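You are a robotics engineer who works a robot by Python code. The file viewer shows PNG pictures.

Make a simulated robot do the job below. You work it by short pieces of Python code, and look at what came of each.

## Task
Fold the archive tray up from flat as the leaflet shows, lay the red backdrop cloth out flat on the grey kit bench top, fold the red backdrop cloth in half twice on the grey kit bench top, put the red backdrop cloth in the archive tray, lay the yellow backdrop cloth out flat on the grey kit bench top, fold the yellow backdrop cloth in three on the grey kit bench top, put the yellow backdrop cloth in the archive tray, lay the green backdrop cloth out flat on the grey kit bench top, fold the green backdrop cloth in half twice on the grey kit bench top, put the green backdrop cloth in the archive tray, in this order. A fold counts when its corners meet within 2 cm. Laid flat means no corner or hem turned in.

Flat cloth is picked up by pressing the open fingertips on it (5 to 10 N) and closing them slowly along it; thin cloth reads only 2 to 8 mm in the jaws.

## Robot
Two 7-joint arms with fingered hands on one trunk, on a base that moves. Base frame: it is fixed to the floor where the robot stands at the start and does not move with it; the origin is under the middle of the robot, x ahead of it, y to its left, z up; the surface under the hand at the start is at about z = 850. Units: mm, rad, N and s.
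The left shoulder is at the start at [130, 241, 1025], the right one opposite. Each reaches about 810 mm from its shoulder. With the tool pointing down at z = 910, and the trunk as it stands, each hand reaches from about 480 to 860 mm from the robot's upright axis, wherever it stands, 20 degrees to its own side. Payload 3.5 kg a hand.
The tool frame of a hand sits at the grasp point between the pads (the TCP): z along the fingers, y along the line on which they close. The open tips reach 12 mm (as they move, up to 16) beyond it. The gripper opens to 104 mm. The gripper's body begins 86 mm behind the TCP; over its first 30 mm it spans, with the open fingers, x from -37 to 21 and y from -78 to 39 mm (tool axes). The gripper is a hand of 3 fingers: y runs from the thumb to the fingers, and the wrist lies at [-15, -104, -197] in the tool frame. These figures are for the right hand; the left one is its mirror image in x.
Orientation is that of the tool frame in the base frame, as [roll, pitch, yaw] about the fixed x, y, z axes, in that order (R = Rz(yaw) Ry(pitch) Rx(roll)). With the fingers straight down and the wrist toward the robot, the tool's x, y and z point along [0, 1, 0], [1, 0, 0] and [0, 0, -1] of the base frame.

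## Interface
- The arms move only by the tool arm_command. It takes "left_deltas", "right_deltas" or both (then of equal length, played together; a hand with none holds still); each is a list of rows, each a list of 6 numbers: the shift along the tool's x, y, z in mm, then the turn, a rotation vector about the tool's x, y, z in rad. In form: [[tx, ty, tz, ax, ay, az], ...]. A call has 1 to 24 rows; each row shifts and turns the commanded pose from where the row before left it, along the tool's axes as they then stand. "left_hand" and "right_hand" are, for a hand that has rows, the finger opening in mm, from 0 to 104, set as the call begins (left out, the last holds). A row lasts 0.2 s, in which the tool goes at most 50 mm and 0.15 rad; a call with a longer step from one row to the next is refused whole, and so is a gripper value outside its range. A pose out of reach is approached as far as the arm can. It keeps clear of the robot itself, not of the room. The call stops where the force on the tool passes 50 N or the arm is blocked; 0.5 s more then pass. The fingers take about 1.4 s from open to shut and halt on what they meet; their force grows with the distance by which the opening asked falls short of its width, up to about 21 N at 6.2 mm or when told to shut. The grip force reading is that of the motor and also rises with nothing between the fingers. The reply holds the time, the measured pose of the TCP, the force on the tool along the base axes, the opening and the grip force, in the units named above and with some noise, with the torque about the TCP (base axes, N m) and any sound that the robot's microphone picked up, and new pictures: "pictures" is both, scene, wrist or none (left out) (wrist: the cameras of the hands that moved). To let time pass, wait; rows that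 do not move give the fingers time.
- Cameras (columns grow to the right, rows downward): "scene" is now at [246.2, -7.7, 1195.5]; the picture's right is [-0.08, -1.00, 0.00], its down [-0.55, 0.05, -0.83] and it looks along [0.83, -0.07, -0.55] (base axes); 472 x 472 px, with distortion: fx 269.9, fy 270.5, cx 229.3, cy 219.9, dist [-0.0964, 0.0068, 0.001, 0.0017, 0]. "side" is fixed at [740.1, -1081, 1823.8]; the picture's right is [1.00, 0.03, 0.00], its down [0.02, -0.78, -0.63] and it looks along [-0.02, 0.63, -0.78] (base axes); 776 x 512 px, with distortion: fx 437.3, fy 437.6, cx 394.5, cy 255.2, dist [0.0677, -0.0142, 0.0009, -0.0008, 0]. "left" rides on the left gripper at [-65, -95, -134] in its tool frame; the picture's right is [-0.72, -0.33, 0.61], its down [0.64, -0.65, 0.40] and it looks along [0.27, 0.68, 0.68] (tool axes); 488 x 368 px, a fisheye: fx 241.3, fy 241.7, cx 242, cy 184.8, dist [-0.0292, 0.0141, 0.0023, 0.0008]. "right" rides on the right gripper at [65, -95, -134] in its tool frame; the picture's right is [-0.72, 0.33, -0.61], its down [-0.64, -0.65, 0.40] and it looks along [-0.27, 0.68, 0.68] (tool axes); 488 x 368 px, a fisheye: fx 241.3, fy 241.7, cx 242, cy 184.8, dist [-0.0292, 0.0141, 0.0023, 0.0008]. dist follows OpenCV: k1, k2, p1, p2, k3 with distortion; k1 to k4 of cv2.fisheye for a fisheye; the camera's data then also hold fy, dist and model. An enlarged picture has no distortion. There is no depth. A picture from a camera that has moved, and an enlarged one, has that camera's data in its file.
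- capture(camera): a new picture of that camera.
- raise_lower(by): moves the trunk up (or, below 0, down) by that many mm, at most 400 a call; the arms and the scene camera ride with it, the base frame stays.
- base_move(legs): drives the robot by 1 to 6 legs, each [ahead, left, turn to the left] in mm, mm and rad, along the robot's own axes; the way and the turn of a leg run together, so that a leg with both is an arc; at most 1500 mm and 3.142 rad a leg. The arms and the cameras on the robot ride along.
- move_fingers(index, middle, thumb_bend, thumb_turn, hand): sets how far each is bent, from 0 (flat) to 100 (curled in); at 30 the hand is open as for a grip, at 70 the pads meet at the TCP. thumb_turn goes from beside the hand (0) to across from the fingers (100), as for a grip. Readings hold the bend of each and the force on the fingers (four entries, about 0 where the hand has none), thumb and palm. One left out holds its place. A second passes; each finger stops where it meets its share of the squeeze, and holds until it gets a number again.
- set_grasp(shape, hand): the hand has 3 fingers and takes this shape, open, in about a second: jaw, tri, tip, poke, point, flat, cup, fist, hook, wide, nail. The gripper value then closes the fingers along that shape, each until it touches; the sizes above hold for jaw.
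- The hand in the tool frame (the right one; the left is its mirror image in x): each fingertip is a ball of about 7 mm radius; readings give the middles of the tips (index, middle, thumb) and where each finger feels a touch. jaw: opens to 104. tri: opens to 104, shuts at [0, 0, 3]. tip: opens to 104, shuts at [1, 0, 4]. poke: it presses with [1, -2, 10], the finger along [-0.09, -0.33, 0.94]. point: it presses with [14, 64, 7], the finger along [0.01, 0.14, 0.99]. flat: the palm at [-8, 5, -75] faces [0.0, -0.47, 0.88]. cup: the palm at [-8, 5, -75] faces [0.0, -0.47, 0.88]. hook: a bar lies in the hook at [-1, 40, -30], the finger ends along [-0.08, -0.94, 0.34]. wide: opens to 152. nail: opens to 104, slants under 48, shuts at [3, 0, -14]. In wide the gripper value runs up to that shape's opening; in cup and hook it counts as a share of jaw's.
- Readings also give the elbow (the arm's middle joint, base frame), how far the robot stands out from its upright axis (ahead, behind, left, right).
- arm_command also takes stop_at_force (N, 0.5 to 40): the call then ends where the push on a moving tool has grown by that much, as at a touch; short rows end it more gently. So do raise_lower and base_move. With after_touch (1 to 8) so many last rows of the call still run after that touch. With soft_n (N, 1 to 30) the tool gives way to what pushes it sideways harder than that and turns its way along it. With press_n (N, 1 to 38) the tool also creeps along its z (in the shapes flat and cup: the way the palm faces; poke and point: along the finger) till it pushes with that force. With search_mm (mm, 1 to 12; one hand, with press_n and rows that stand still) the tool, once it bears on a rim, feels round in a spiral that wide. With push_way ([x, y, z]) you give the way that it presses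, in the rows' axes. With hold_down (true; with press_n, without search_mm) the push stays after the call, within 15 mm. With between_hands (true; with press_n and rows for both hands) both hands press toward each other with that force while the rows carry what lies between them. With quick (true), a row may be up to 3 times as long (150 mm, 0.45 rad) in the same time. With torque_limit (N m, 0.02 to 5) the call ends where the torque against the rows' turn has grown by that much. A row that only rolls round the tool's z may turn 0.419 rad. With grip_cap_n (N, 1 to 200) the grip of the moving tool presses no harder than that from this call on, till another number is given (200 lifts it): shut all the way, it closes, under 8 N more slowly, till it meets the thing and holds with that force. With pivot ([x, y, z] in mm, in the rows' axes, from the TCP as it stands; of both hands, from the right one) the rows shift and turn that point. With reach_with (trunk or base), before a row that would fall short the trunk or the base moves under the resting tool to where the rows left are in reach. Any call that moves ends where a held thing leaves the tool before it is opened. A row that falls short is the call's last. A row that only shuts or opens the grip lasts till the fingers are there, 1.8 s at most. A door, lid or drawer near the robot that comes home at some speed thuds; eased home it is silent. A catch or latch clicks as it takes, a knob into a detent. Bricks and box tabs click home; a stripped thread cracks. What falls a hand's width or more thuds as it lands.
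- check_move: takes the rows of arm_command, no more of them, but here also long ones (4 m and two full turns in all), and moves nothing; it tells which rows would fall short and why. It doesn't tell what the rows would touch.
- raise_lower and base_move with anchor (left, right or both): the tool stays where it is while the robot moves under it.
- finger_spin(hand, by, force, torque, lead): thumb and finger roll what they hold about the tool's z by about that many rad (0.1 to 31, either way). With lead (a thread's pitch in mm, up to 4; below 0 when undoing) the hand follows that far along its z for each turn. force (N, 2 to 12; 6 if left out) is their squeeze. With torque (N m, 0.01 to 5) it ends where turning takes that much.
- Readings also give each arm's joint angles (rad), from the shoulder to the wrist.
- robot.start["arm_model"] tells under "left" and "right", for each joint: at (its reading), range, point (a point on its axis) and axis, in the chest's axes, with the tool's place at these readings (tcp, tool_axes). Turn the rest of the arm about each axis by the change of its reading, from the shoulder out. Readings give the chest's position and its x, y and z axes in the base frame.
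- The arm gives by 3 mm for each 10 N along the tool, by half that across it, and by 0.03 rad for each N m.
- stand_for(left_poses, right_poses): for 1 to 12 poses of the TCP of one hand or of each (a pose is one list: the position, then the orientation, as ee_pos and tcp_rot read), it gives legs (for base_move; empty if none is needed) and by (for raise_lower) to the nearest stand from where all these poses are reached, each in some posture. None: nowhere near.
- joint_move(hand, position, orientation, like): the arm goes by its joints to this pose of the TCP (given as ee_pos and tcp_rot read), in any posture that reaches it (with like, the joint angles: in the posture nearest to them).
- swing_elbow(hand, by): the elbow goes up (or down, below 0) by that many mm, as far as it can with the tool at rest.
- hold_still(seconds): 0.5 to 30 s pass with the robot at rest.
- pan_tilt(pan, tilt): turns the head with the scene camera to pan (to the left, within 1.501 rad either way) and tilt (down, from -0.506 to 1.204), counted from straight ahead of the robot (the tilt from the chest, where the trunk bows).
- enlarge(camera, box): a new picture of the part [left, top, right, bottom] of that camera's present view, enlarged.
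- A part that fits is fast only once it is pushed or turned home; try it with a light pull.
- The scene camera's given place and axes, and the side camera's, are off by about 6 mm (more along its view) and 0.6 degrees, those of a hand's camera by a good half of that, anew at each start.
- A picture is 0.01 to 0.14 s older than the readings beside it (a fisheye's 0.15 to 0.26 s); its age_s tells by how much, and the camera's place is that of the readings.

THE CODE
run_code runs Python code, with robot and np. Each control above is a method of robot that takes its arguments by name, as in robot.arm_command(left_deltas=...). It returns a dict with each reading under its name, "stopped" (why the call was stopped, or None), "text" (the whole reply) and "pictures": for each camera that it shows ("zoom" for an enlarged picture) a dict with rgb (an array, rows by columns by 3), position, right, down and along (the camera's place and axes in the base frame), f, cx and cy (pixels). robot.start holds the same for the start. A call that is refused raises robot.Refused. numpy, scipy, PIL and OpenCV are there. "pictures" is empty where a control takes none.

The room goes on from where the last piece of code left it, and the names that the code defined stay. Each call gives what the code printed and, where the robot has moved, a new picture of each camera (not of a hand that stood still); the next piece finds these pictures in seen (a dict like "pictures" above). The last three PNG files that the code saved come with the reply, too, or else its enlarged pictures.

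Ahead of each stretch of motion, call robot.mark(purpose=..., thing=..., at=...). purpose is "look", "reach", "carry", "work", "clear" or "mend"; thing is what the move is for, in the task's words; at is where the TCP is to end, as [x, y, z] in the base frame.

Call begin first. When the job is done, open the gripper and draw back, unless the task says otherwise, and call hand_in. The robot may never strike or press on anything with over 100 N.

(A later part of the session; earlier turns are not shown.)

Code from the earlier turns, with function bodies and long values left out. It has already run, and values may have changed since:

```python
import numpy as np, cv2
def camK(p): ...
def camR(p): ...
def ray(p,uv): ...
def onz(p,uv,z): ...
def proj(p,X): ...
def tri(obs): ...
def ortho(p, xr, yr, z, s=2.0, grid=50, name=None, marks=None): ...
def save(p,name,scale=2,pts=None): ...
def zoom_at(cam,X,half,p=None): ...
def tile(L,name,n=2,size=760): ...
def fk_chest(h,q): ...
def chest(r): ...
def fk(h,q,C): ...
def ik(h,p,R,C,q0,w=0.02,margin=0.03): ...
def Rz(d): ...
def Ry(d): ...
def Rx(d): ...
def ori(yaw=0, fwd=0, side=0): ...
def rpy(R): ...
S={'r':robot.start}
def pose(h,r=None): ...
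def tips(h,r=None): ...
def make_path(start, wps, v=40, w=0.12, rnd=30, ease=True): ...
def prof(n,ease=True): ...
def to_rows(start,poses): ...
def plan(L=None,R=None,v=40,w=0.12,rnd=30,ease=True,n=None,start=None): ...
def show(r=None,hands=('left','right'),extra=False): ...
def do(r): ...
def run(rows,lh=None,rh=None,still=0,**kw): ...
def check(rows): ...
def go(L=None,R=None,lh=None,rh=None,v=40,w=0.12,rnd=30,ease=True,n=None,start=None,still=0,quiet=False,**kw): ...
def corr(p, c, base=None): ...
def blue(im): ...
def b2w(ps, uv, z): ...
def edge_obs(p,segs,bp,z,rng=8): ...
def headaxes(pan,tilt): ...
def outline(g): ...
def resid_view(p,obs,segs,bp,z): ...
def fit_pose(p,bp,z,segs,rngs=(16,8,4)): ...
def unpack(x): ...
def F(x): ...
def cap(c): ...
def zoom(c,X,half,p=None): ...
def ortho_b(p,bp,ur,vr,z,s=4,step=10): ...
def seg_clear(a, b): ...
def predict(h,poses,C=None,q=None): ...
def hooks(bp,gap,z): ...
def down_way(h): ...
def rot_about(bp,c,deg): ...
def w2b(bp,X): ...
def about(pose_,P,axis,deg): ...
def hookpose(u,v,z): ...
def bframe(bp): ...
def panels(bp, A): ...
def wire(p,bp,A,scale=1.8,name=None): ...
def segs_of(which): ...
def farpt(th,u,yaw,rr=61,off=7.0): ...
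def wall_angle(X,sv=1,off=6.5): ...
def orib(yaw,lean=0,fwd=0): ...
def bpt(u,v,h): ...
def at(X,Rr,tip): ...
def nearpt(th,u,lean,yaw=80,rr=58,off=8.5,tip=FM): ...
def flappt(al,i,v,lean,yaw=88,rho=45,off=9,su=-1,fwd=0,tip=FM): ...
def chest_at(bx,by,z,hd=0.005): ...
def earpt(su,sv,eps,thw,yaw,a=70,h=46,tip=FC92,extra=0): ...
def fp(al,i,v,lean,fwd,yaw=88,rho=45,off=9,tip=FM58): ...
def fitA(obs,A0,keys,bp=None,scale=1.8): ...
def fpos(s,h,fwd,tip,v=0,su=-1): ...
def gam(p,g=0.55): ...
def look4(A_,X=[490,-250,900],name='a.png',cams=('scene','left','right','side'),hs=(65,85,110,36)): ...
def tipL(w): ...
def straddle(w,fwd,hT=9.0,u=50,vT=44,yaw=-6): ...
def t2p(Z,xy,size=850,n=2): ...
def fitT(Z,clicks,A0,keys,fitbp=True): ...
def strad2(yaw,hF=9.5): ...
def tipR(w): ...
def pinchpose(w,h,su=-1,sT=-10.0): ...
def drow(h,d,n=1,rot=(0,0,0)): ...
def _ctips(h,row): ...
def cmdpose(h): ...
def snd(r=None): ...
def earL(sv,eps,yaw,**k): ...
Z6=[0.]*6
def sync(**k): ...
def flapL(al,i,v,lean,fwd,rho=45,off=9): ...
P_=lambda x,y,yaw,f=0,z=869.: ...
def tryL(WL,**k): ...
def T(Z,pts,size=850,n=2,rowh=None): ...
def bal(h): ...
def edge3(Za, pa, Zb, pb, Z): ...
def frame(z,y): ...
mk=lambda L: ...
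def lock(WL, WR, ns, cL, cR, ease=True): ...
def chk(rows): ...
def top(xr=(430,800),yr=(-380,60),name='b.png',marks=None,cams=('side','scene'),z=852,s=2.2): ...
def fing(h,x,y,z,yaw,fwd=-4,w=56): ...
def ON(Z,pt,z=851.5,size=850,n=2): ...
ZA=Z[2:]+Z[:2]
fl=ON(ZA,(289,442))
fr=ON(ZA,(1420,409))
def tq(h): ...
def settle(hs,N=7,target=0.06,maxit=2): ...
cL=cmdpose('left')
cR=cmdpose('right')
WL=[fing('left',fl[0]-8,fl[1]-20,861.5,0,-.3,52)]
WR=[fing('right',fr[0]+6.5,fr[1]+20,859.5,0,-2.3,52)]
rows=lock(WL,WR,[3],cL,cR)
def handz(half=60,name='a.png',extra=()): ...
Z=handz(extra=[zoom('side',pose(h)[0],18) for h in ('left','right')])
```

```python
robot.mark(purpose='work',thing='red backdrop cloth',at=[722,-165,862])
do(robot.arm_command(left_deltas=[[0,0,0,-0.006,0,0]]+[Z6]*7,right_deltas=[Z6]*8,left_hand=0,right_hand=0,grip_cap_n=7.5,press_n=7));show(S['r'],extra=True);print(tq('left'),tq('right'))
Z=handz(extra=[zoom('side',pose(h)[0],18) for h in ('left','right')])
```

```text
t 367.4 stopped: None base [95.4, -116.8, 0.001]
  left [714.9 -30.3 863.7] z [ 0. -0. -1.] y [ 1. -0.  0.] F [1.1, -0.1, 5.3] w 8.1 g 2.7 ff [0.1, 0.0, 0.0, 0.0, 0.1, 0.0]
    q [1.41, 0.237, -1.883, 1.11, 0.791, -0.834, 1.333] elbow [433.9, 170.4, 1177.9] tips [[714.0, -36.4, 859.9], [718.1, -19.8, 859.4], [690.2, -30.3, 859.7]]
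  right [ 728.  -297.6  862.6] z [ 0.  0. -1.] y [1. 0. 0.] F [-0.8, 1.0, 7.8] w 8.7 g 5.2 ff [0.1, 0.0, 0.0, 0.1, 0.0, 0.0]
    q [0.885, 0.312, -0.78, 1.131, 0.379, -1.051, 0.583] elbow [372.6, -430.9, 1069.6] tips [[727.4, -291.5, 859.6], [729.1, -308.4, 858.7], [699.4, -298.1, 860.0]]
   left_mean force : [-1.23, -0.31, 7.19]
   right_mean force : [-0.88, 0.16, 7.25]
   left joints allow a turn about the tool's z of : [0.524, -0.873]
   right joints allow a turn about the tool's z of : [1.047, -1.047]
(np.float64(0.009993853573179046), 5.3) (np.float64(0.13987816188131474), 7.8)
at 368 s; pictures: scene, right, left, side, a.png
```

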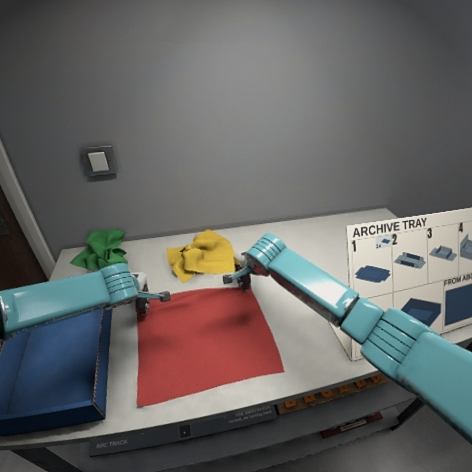

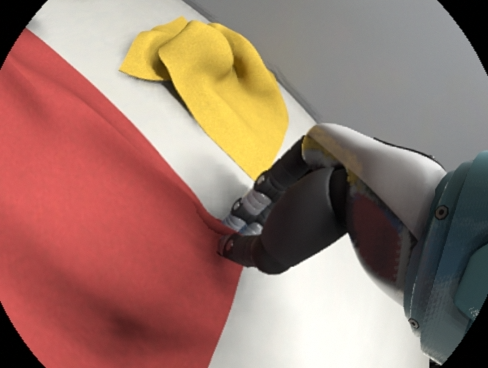

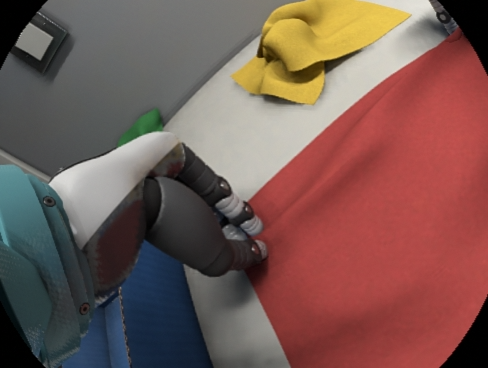

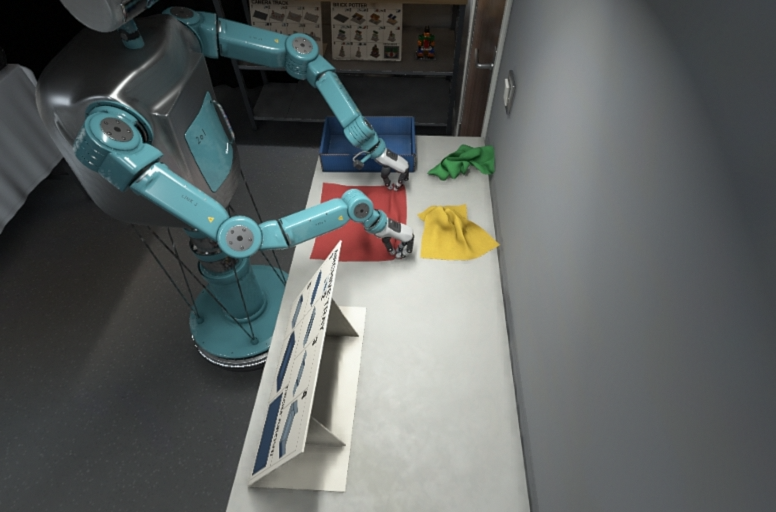

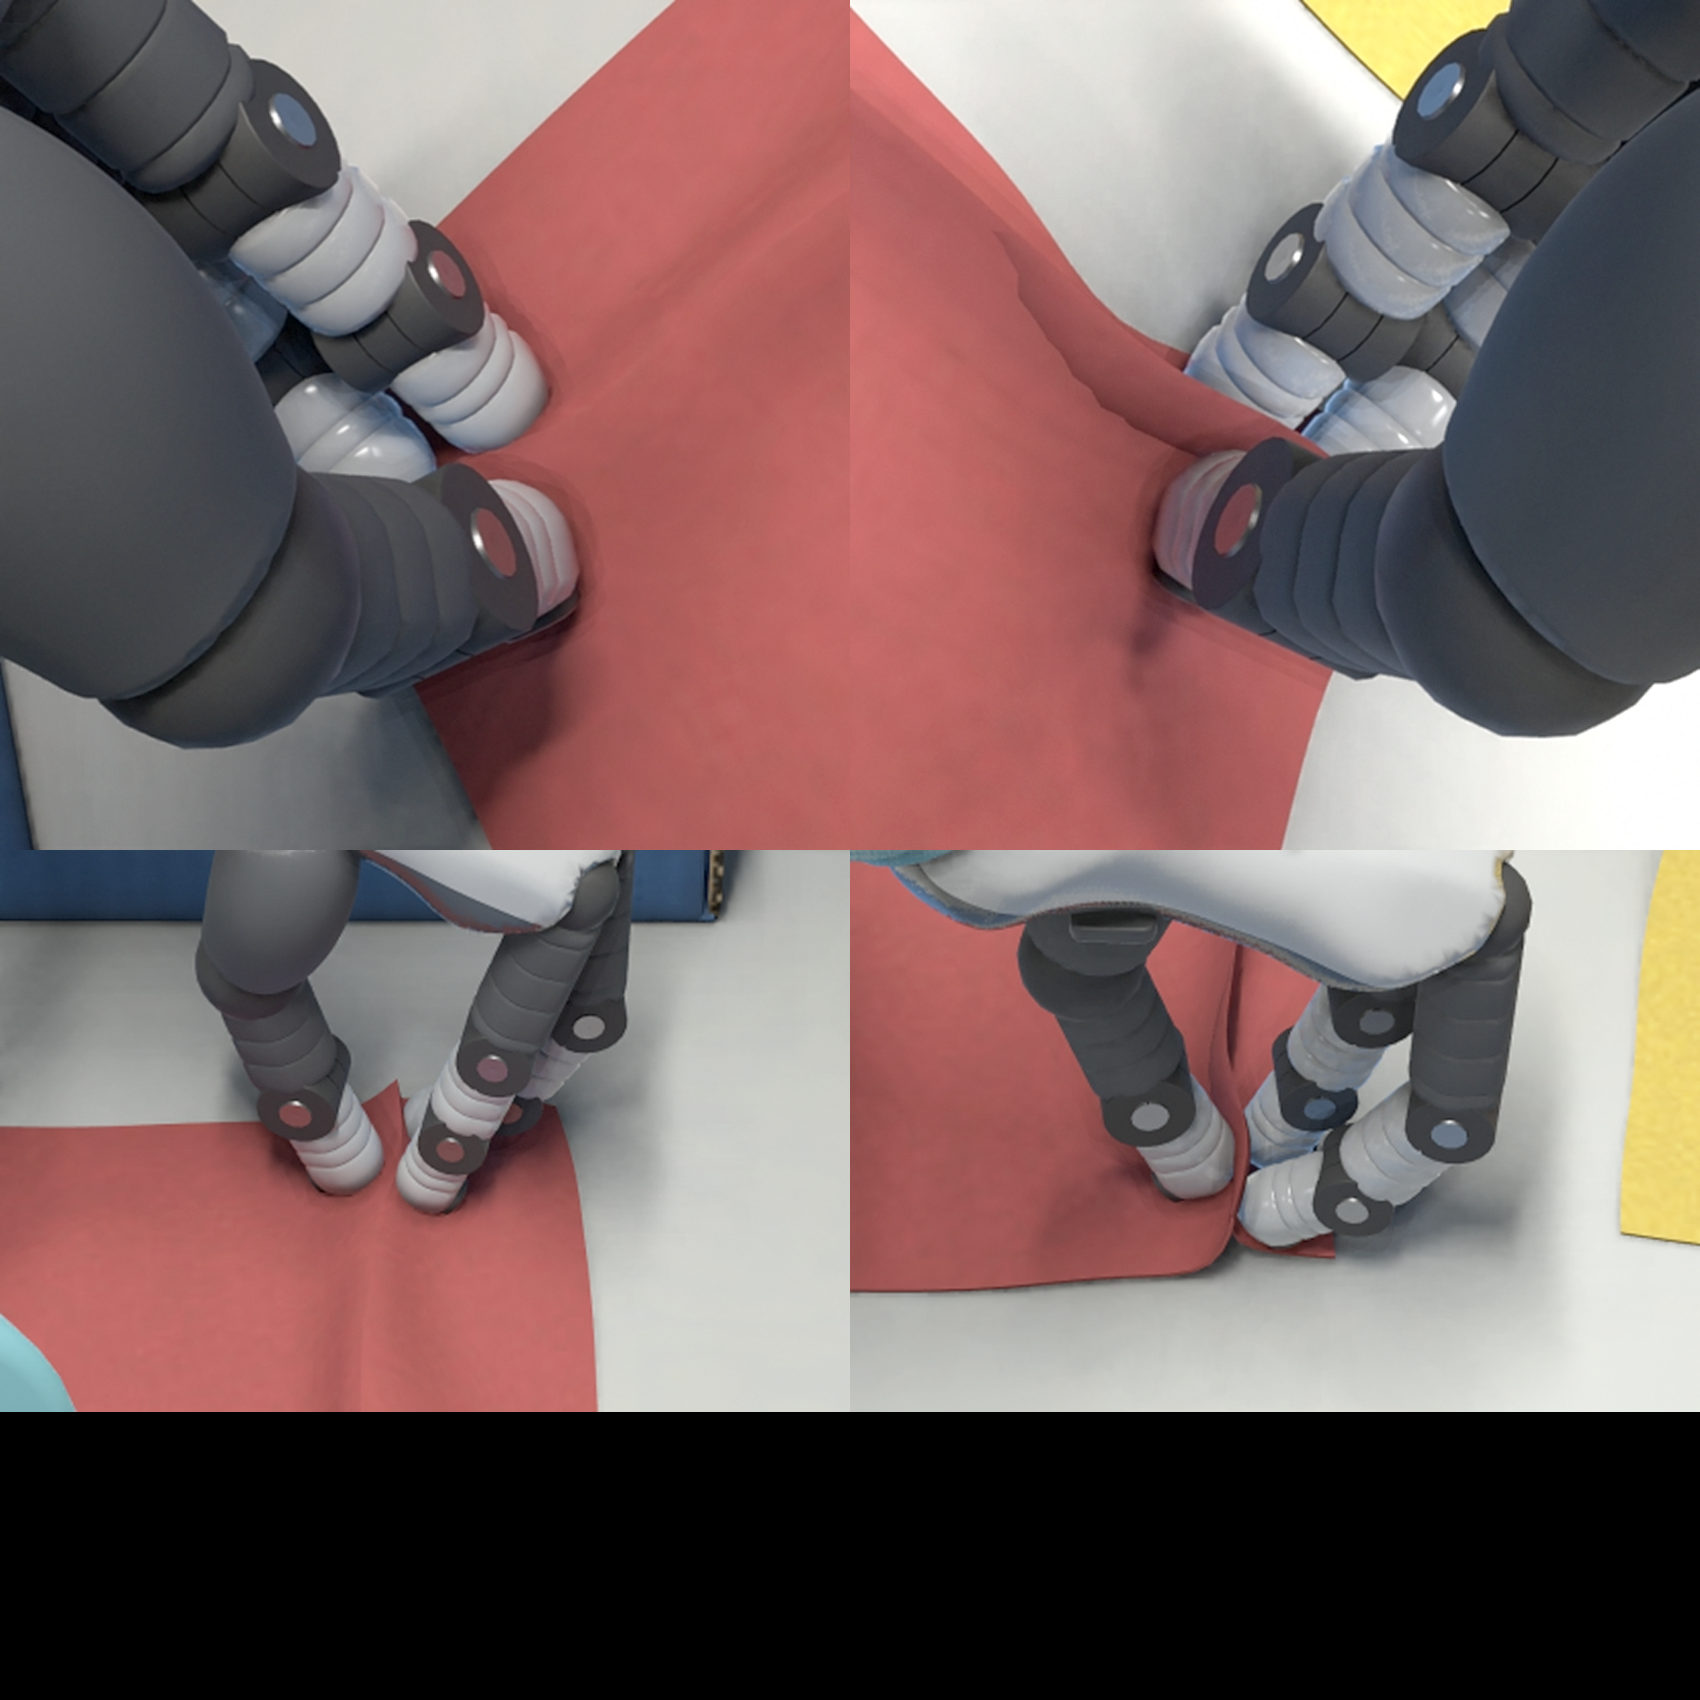

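```python
do(robot.arm_command(left_deltas=[Z6]*4,right_deltas=[Z6]*4,left_hand=0,right_hand=0,grip_cap_n=200,press_n=5));show(S['r'],extra=True)
Za=[zoom('side',pose(h)[0],18) for h in ('left','right')]
cL=cmdpose('left');cR=cmdpose('right')
rows=lock(mk([(706,-30,895,0,0)]),mk([(719,-297,895,0,0)]),[3],cL,cR);run(rows);show(S['r'],extra=True)
Z=[zoom('side',pose(h)[0],20) for h in ('left','right')]
tile([gam(z,0.7) for z in Za+Z],'a.png',2,850)
```

```text
t 369.1 stopped: None base [95.3, -116.8, 0.001]
  left [714.4 -30.  863.3] z [ 0. -0. -1.] y [ 1. -0.  0.] F [-0.4, -0.4, 5.0] w 0.0 g 21.3 ff [0.1, 0.0, 0.0, 0.1, 0.0, 0.0]
    q [1.412, 0.241, -1.883, 1.117, 0.791, -0.838, 1.335] elbow [434.4, 170.7, 1175.0] tips [[711.2, -36.2, 861.1], [710.7, -21.9, 860.2], [698.8, -27.5, 860.2]]
  right [ 727.7 -296.4  862.3] z [ 0.  0. -1.] y [1. 0. 0.] F [-1.8, 0.0, 5.6] w 0.0 g 20.6 ff [0.0, 0.0, 0.1, 0.0, 0.1, 0.1]
    q [0.881, 0.312, -0.78, 1.136, 0.375, -1.051, 0.586] elbow [368.1, -430.4, 1066.9] tips [[724.6, -290.8, 860.7], [721.7, -307.7, 861.6], [711.9, -296.3, 860.5]]
   left_mean force : [-0.82, -0.41, 6.15]
   right_mean force : [-1.67, 0.23, 5.58]
   left joints allow a turn about the tool's z of : [0.524, -0.873]
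   right joints allow a turn about the tool's z of : [1.047, -1.047]
t 370.3 stopped: None base [95.3, -116.8, 0.001]
  left [705.2 -28.5 895.2] z [ 0.  0. -1.] y [ 1. -0.  0.] F [1.1, 0.5, -0.9] w 0.0 g 21.1 ff [0.0, 0.0, 0.1, 0.0, 0.0, 0.0]
    q [1.471, 0.297, -1.855, 1.253, 0.812, -0.929, 1.34] elbow [434.3, 184.4, 1196.8] tips [[702.0, -34.7, 893.0], [701.4, -20.4, 892.2], [689.5, -26.0, 892.2]]
  right [ 717.8 -296.9  896.2] z [ 0.  0. -1.] y [1. 0. 0.] F [0.1, 1.0, -0.1] w 0.0 g 20.9 ff [0.0, 0.1, 0.0, 0.0, 0.0, 0.0]
    q [0.88, 0.36, -0.759, 1.295, 0.389, -1.178, 0.607] elbow [368.7, -442.0, 1073.3] tips [[715.8, -291.0, 893.7], [713.3, -308.1, 893.9], [703.3, -296.0, 894.4]]
   left joints allow a turn about the tool's z of : [0.524, -1.047]
   right joints allow a turn about the tool's z of : [1.222, -1.222]
at 371 s; pictures: scene, right, left, side, a.png
```

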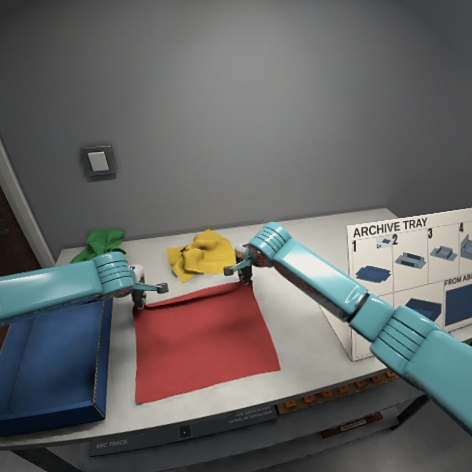

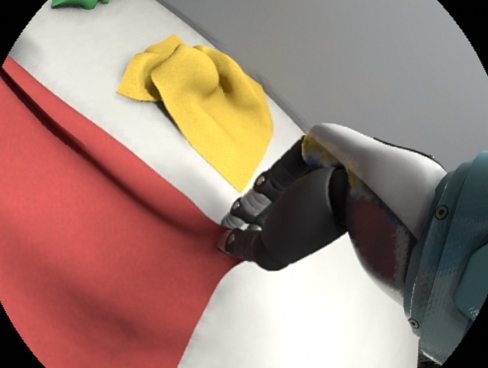

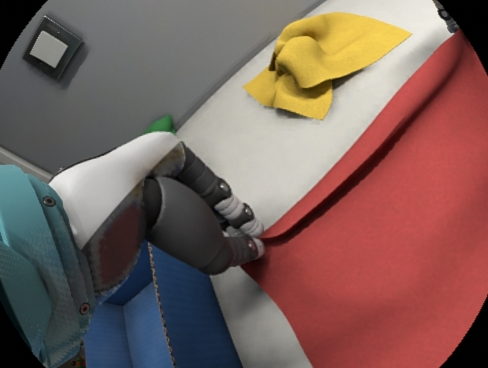

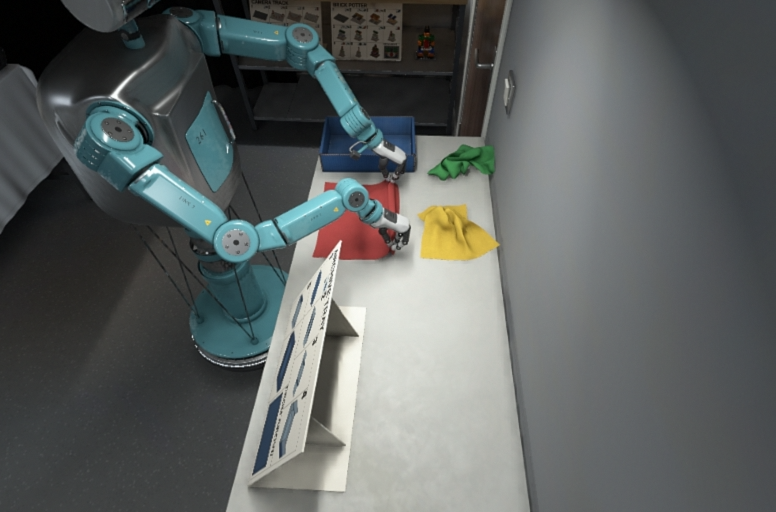

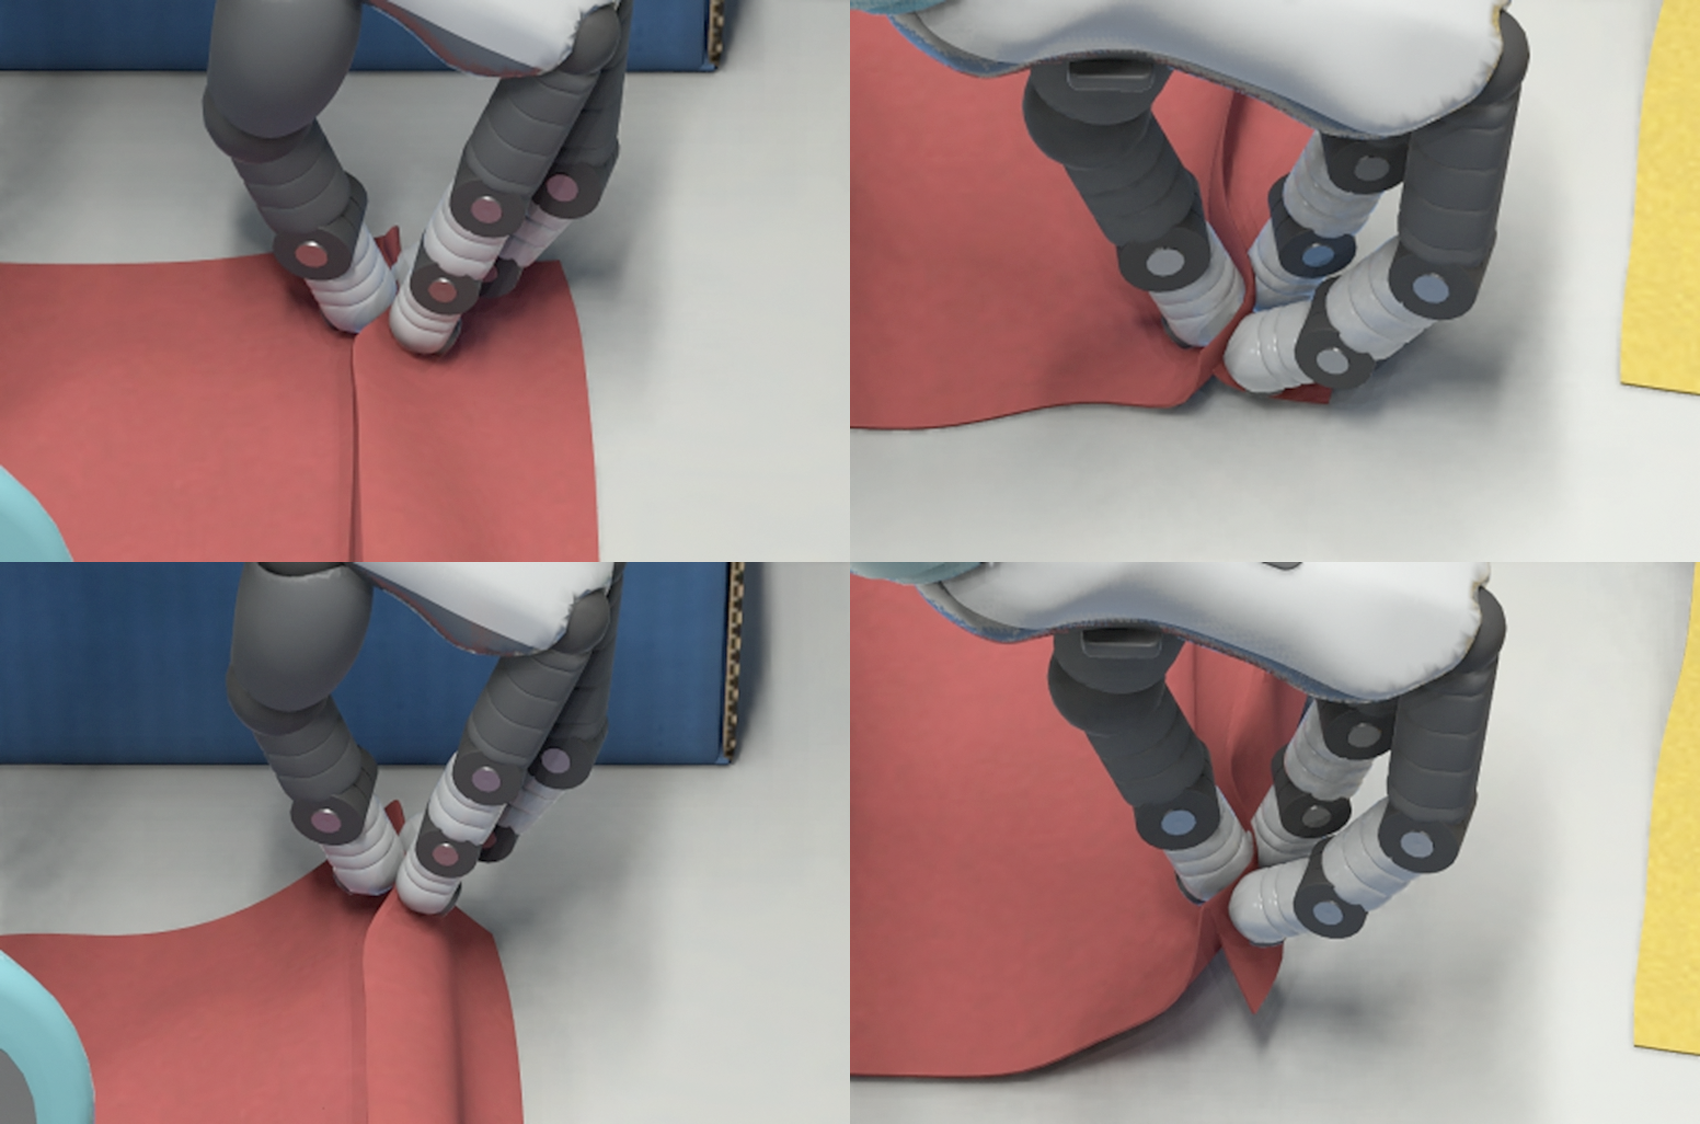

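```python
Z=[zoom('scene',[487,-10,852],25),zoom('scene',[487,-315,852],25),zoom('side',[487,-10,852],14),zoom('side',[487,-315,852],14)]
tile([gam(z,0.7) for z in Z],'a.png',2,850)
def redmask(z,col='red'):
    hsv=cv2.cvtColor(np.ascontiguousarray(z['rgb']),cv2.COLOR_RGB2HSV).astype(int);H_,S__,V_=hsv[...,0],hsv[...,1],hsv[...,2]
    m={'red':((H_<8)|(H_>172)),'yellow':(H_>18)&(H_<33),'green':(H_>50)&(H_<78)}[col]
    return (m&(S__>95)&(V_>35)).astype(np.uint8)
def corner(z,d,col='red',zz=851.5,near=None,rad=45):
    m=redmask(z,col);m=cv2.morphologyEx(m,cv2.MORPH_OPEN,np.ones((2,2),np.uint8));ys,xs=np.nonzero(m-cv2.erode(m,np.ones((3,3),np.uint8)))
    X=onz(z,np.c_[xs,ys],zz)
    if near is not None: X=X[np.linalg.norm(X[:,:2]-np.array(near)[:2],axis=1)<rad]
    return X[np.argmax(X[:,:2]@np.array(d,float))]
for z,d in zip(Z,((-1,1),(-1,-1),(-1,1),(-1,-1))): print(z['cam'],corner(z,d).round(1))
```

```text
scene [486.7  -9.1 851.5]
scene [ 482.  -312.5  851.5]
side [480.5  -0.4 851.5]
side [ 484.  -314.9  851.5]
at 371 s; pictures: a.png
```

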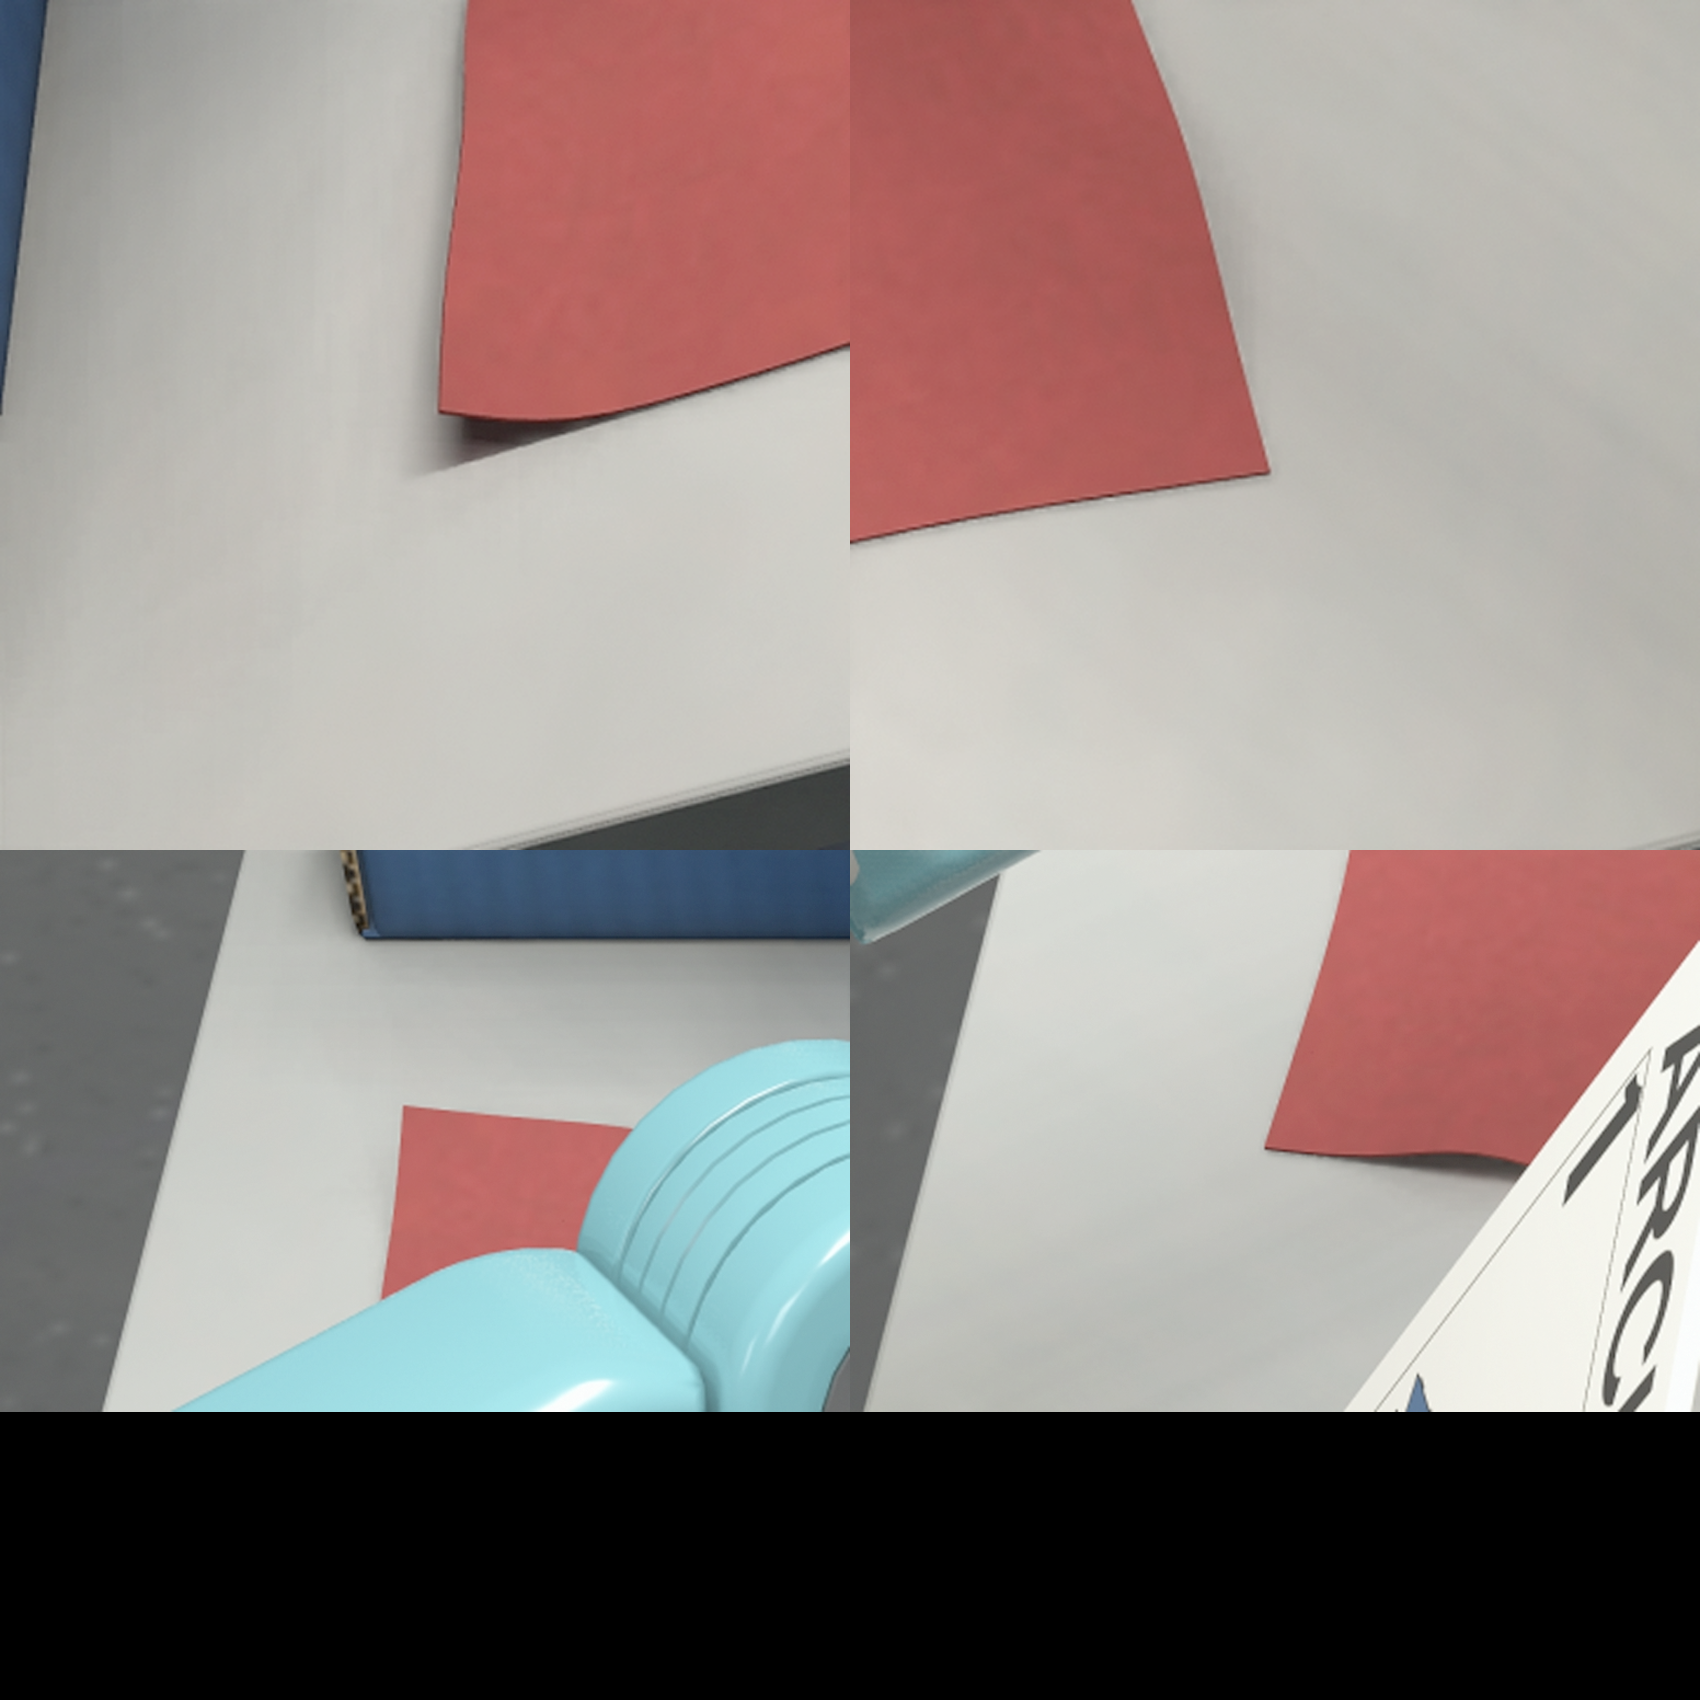

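```python
cL=cmdpose('left');cR=cmdpose('right')
WL=mk([(662,-29,920,0,4),(612,-29,912,0,8),(574,-29,888,0,12),(561,-29,876,0,15)])
WR=mk([(665,-296,928,0,4),(602,-295,917,0,8),(560,-294,889,0,12),(546,-294,876,0,15)])
rows=lock(WL,WR,[3,3,3,2],cL,cR)
robot.mark(purpose='work',thing='red backdrop cloth',at=[546,-294,876])
if chk(rows):
    run(rows);show(S['r'],extra=True)
    Z=handz(80,extra=[zoom('left',pose('right')[0]+[10,40,-10],40),zoom('right',pose('left')[0]+[10,-40,-10],40)])
    ZZ=top(xr=(430,700))
```

```text
11 rows [(np.float64(18.9), np.float64(0.027)), (np.float64(23.0), np.float64(0.027))] every row is in reach
left fingertips at the last pose, as now bent (base frame): [[558.0, -34.0, 873.0], [558.0, -20.0, 872.0], [546.0, -26.0, 869.0]]
right fingertips at the last pose, as now bent (base frame): [[545.0, -288.0, 874.0], [542.0, -305.0, 873.0], [532.0, -293.0, 870.0]]
t 373.8 stopped: None base [95.4, -116.8, 0.001]
  left [559.9 -27.  875.5] z [ 0.3 -0.  -1. ] y [ 1.  -0.   0.3] F [0.5, 0.2, -0.5] w 0.0 g 21.0 ff [0.0, 0.0, 0.1, 0.1, 0.0, 0.0]
    q [1.337, 0.48, -2.012, 1.965, 0.12, -1.389, 1.937] elbow [404.1, 240.7, 1161.0] tips [[557.4, -33.2, 872.6], [557.0, -18.9, 871.6], [545.5, -24.5, 868.7]]
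  right [ 545.8 -294.3  875.8] z [ 0.3  0.  -1. ] y [1.  0.  0.3] F [-0.4, -0.5, -0.1] w 0.0 g 21.1 ff [0.0, 0.0, 0.0, 0.0, 0.0, 0.1]
    q [0.3, 0.66, -0.799, 2.114, -0.14, -1.208, 1.033] elbow [216.4, -527.1, 1015.5] tips [[544.5, -288.4, 872.9], [542.0, -305.5, 872.5], [532.2, -293.4, 870.3]]
   left joints allow a turn about the tool's z of : [6.283, -1.571]
   right joints allow a turn about the tool's z of : [1.571, -4.887]
at 374 s; pictures: scene, right, left, side, a.png, b.png
```

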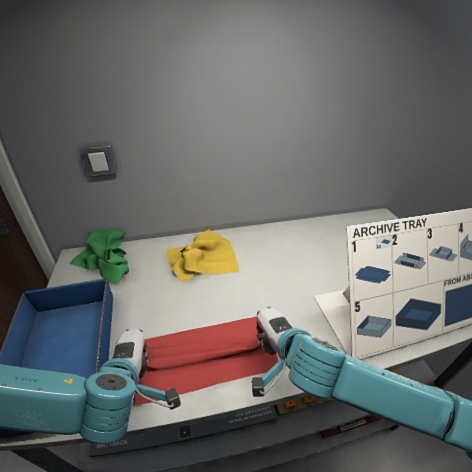

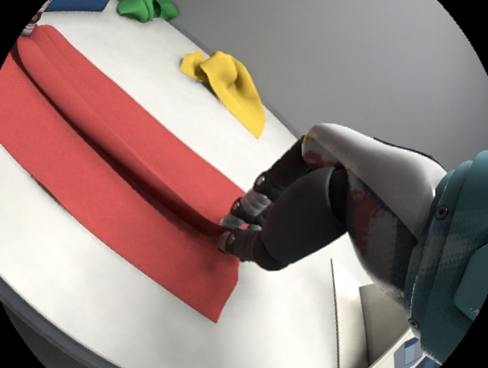

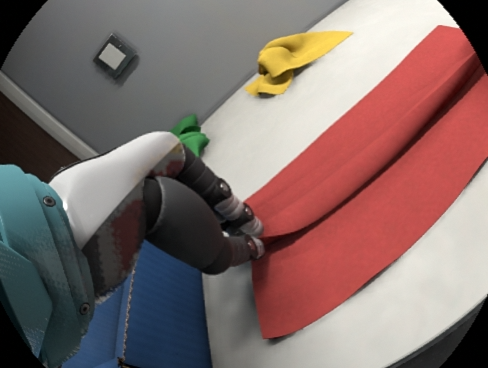

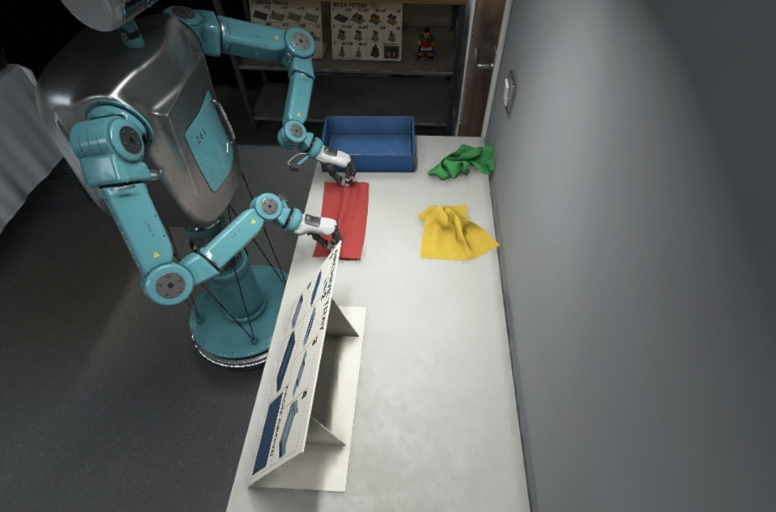

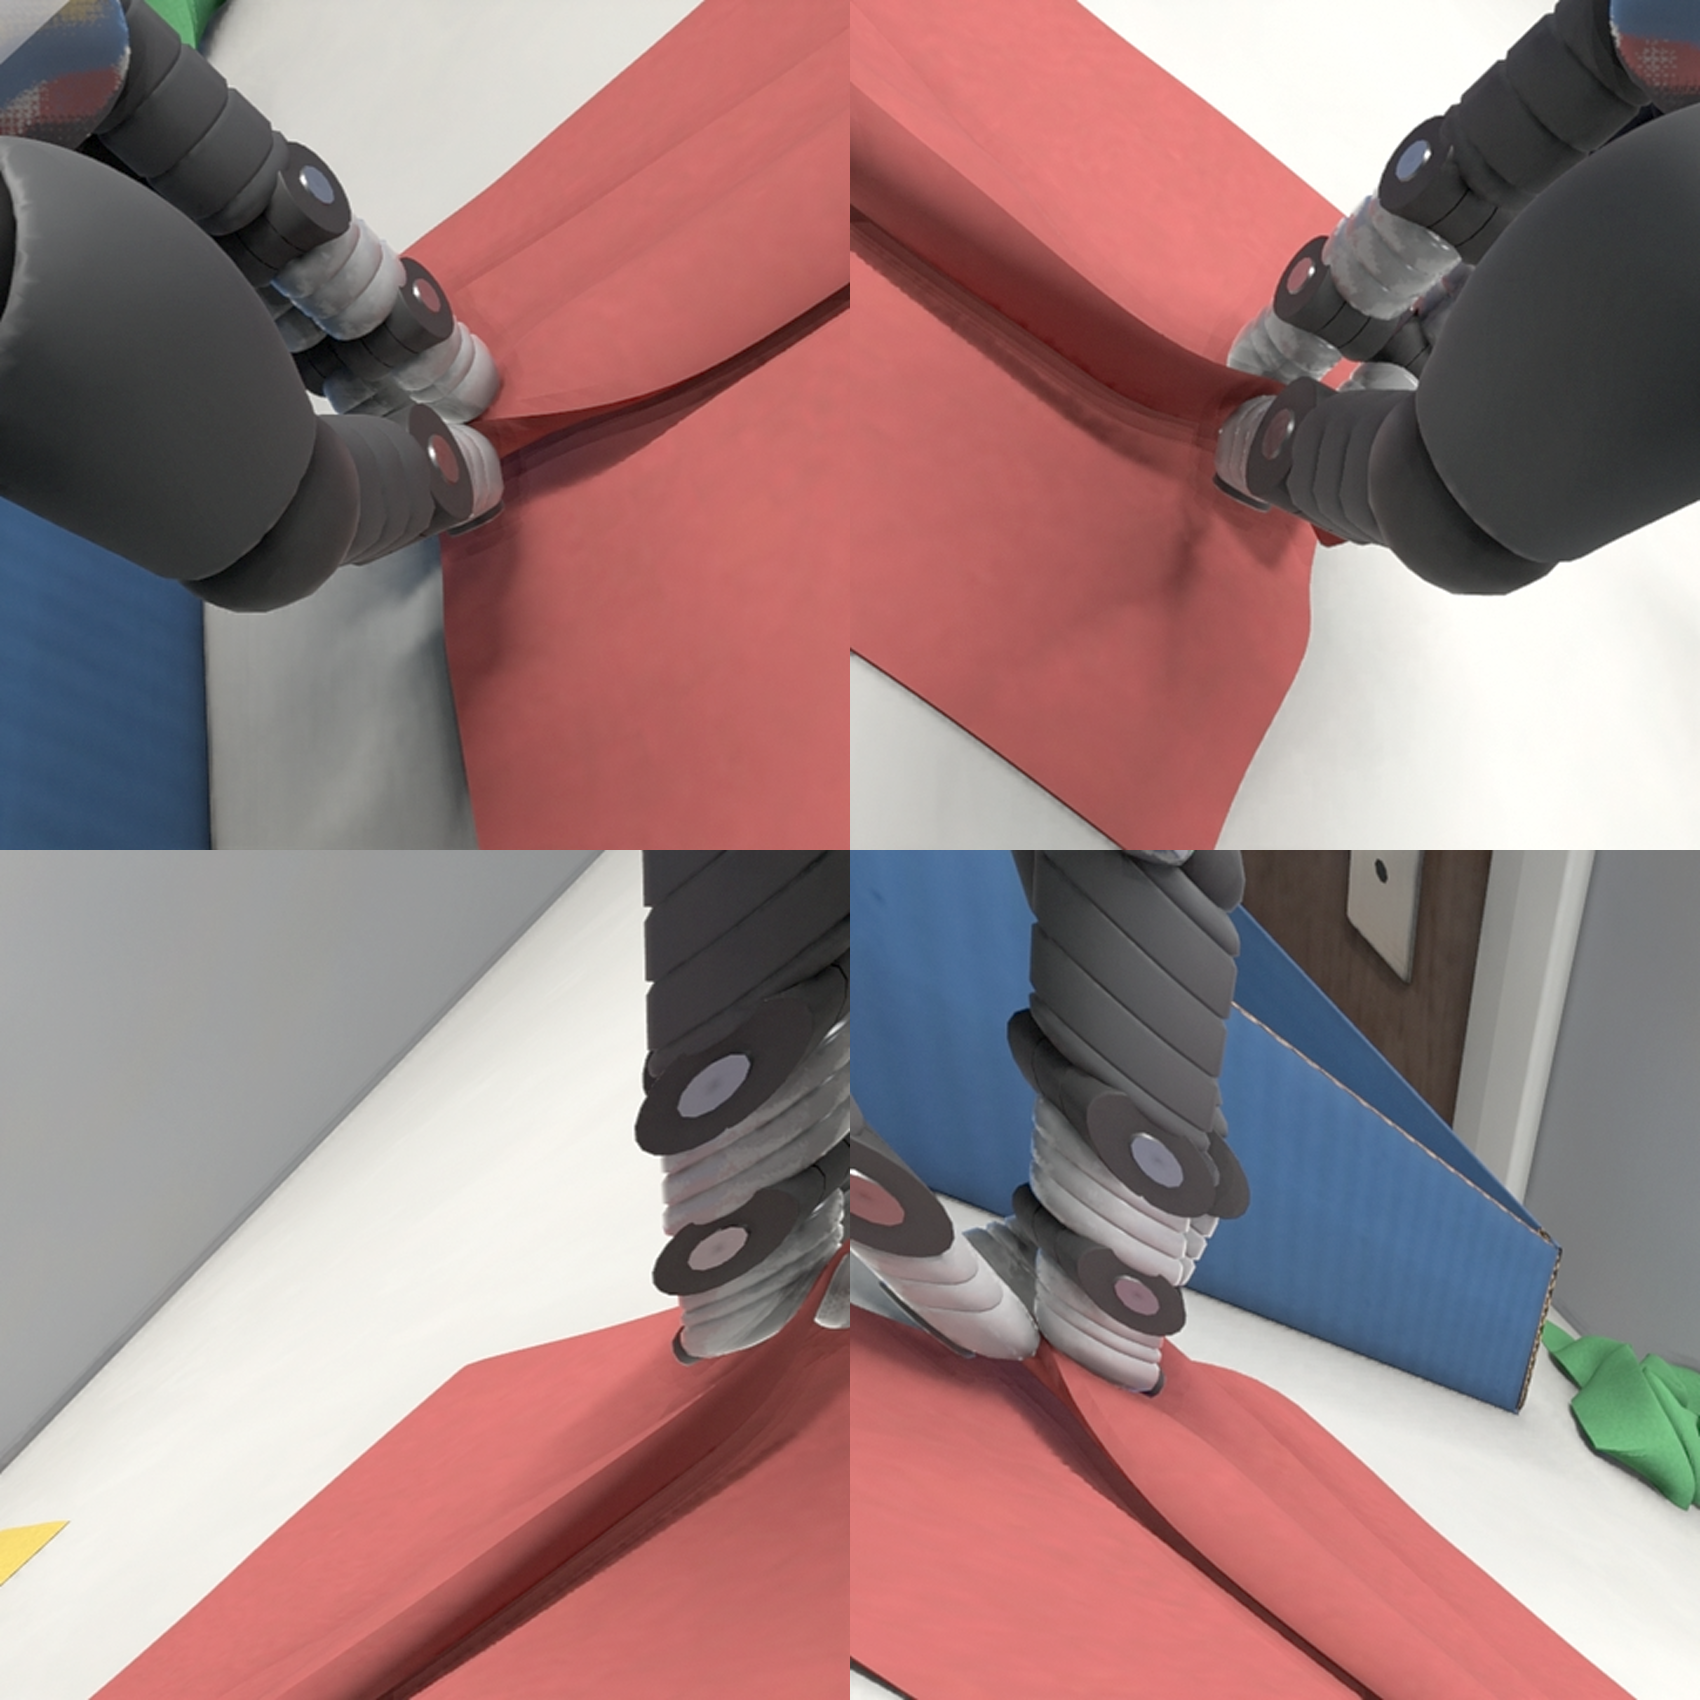

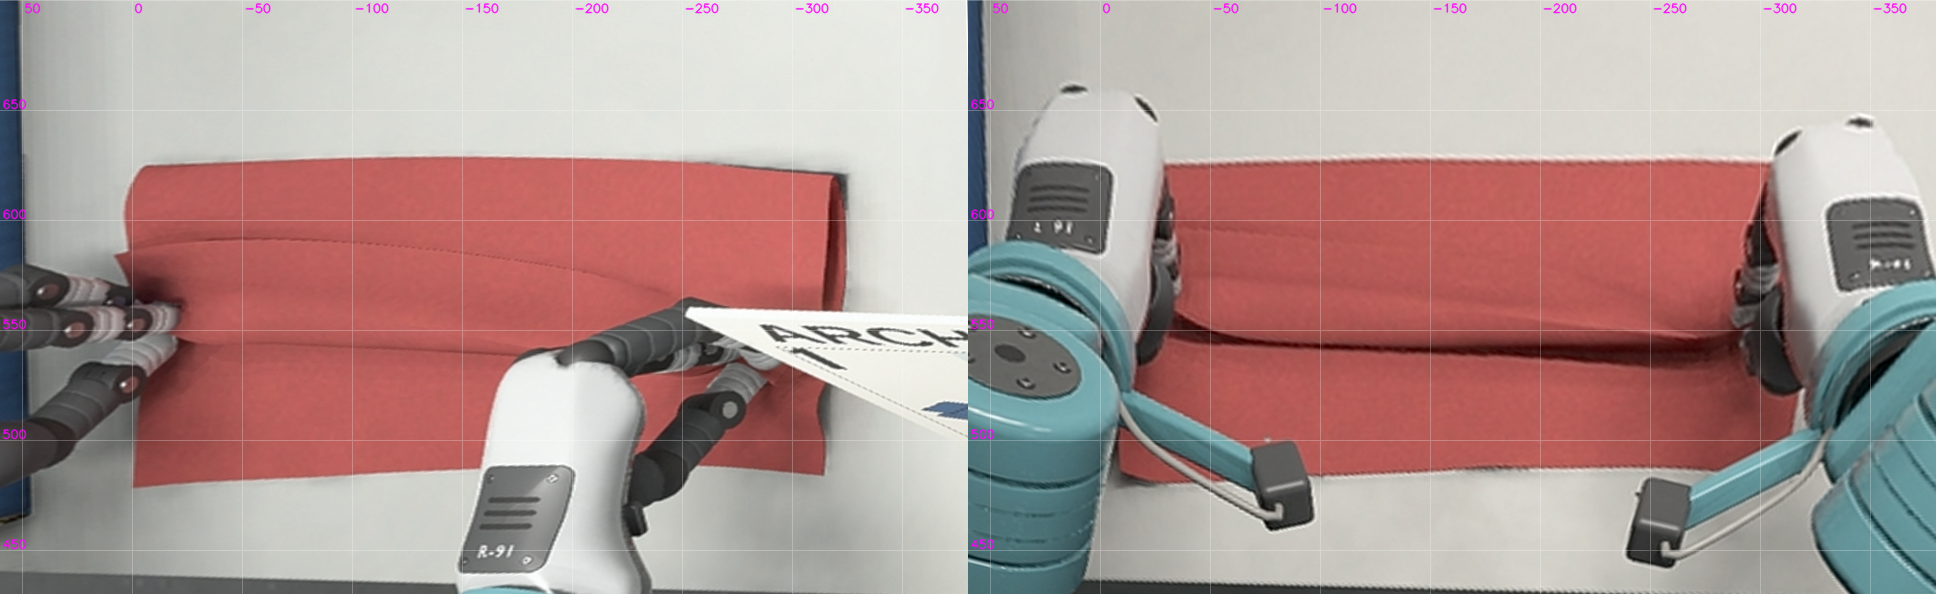

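```python
import inspect
show(S['r'],extra=True)
print(cmdpose('left'),cmdpose('right'))
top((400,800),(-400,60))
handz(90)
```

```text
t 373.8 stopped: None base [95.4, -116.8, 0.001]
  left [559.9 -27.  875.5] z [ 0.3 -0.  -1. ] y [ 1.  -0.   0.3] F [0.5, 0.2, -0.5] w 0.0 g 21.0 ff [0.0, 0.0, 0.1, 0.1, 0.0, 0.0]
    q [1.337, 0.48, -2.012, 1.965, 0.12, -1.389, 1.937] elbow [404.1, 240.7, 1161.0] tips [[557.4, -33.2, 872.6], [557.0, -18.9, 871.6], [545.5, -24.5, 868.7]]
  right [ 545.8 -294.3  875.8] z [ 0.3  0.  -1. ] y [1.  0.  0.3] F [-0.4, -0.5, -0.1] w 0.0 g 21.1 ff [0.0, 0.0, 0.0, 0.0, 0.0, 0.1]
    q [0.3, 0.66, -0.799, 2.114, -0.14, -1.208, 1.033] elbow [216.4, -527.1, 1015.5] tips [[544.5, -288.4, 872.9], [542.0, -305.5, 872.5], [532.2, -293.4, 870.3]]
   left joints allow a turn about the tool's z of : [6.283, -1.571]
   right joints allow a turn about the tool's z of : [1.571, -4.887]
(array([560.6, -28.1, 875.9]), array([[ 0. ,  1. ,  0.3],
       [ 1. , -0. , -0. ],
       [ 0. ,  0.3, -1. ]])) (array([ 545.9, -293.9,  876.2]), array([[-0. ,  1. ,  0.3],
       [ 1. ,  0. , -0. ],
       [-0. ,  0.3, -1. ]]))
at 374 s; pictures: scene, side, a.png
```

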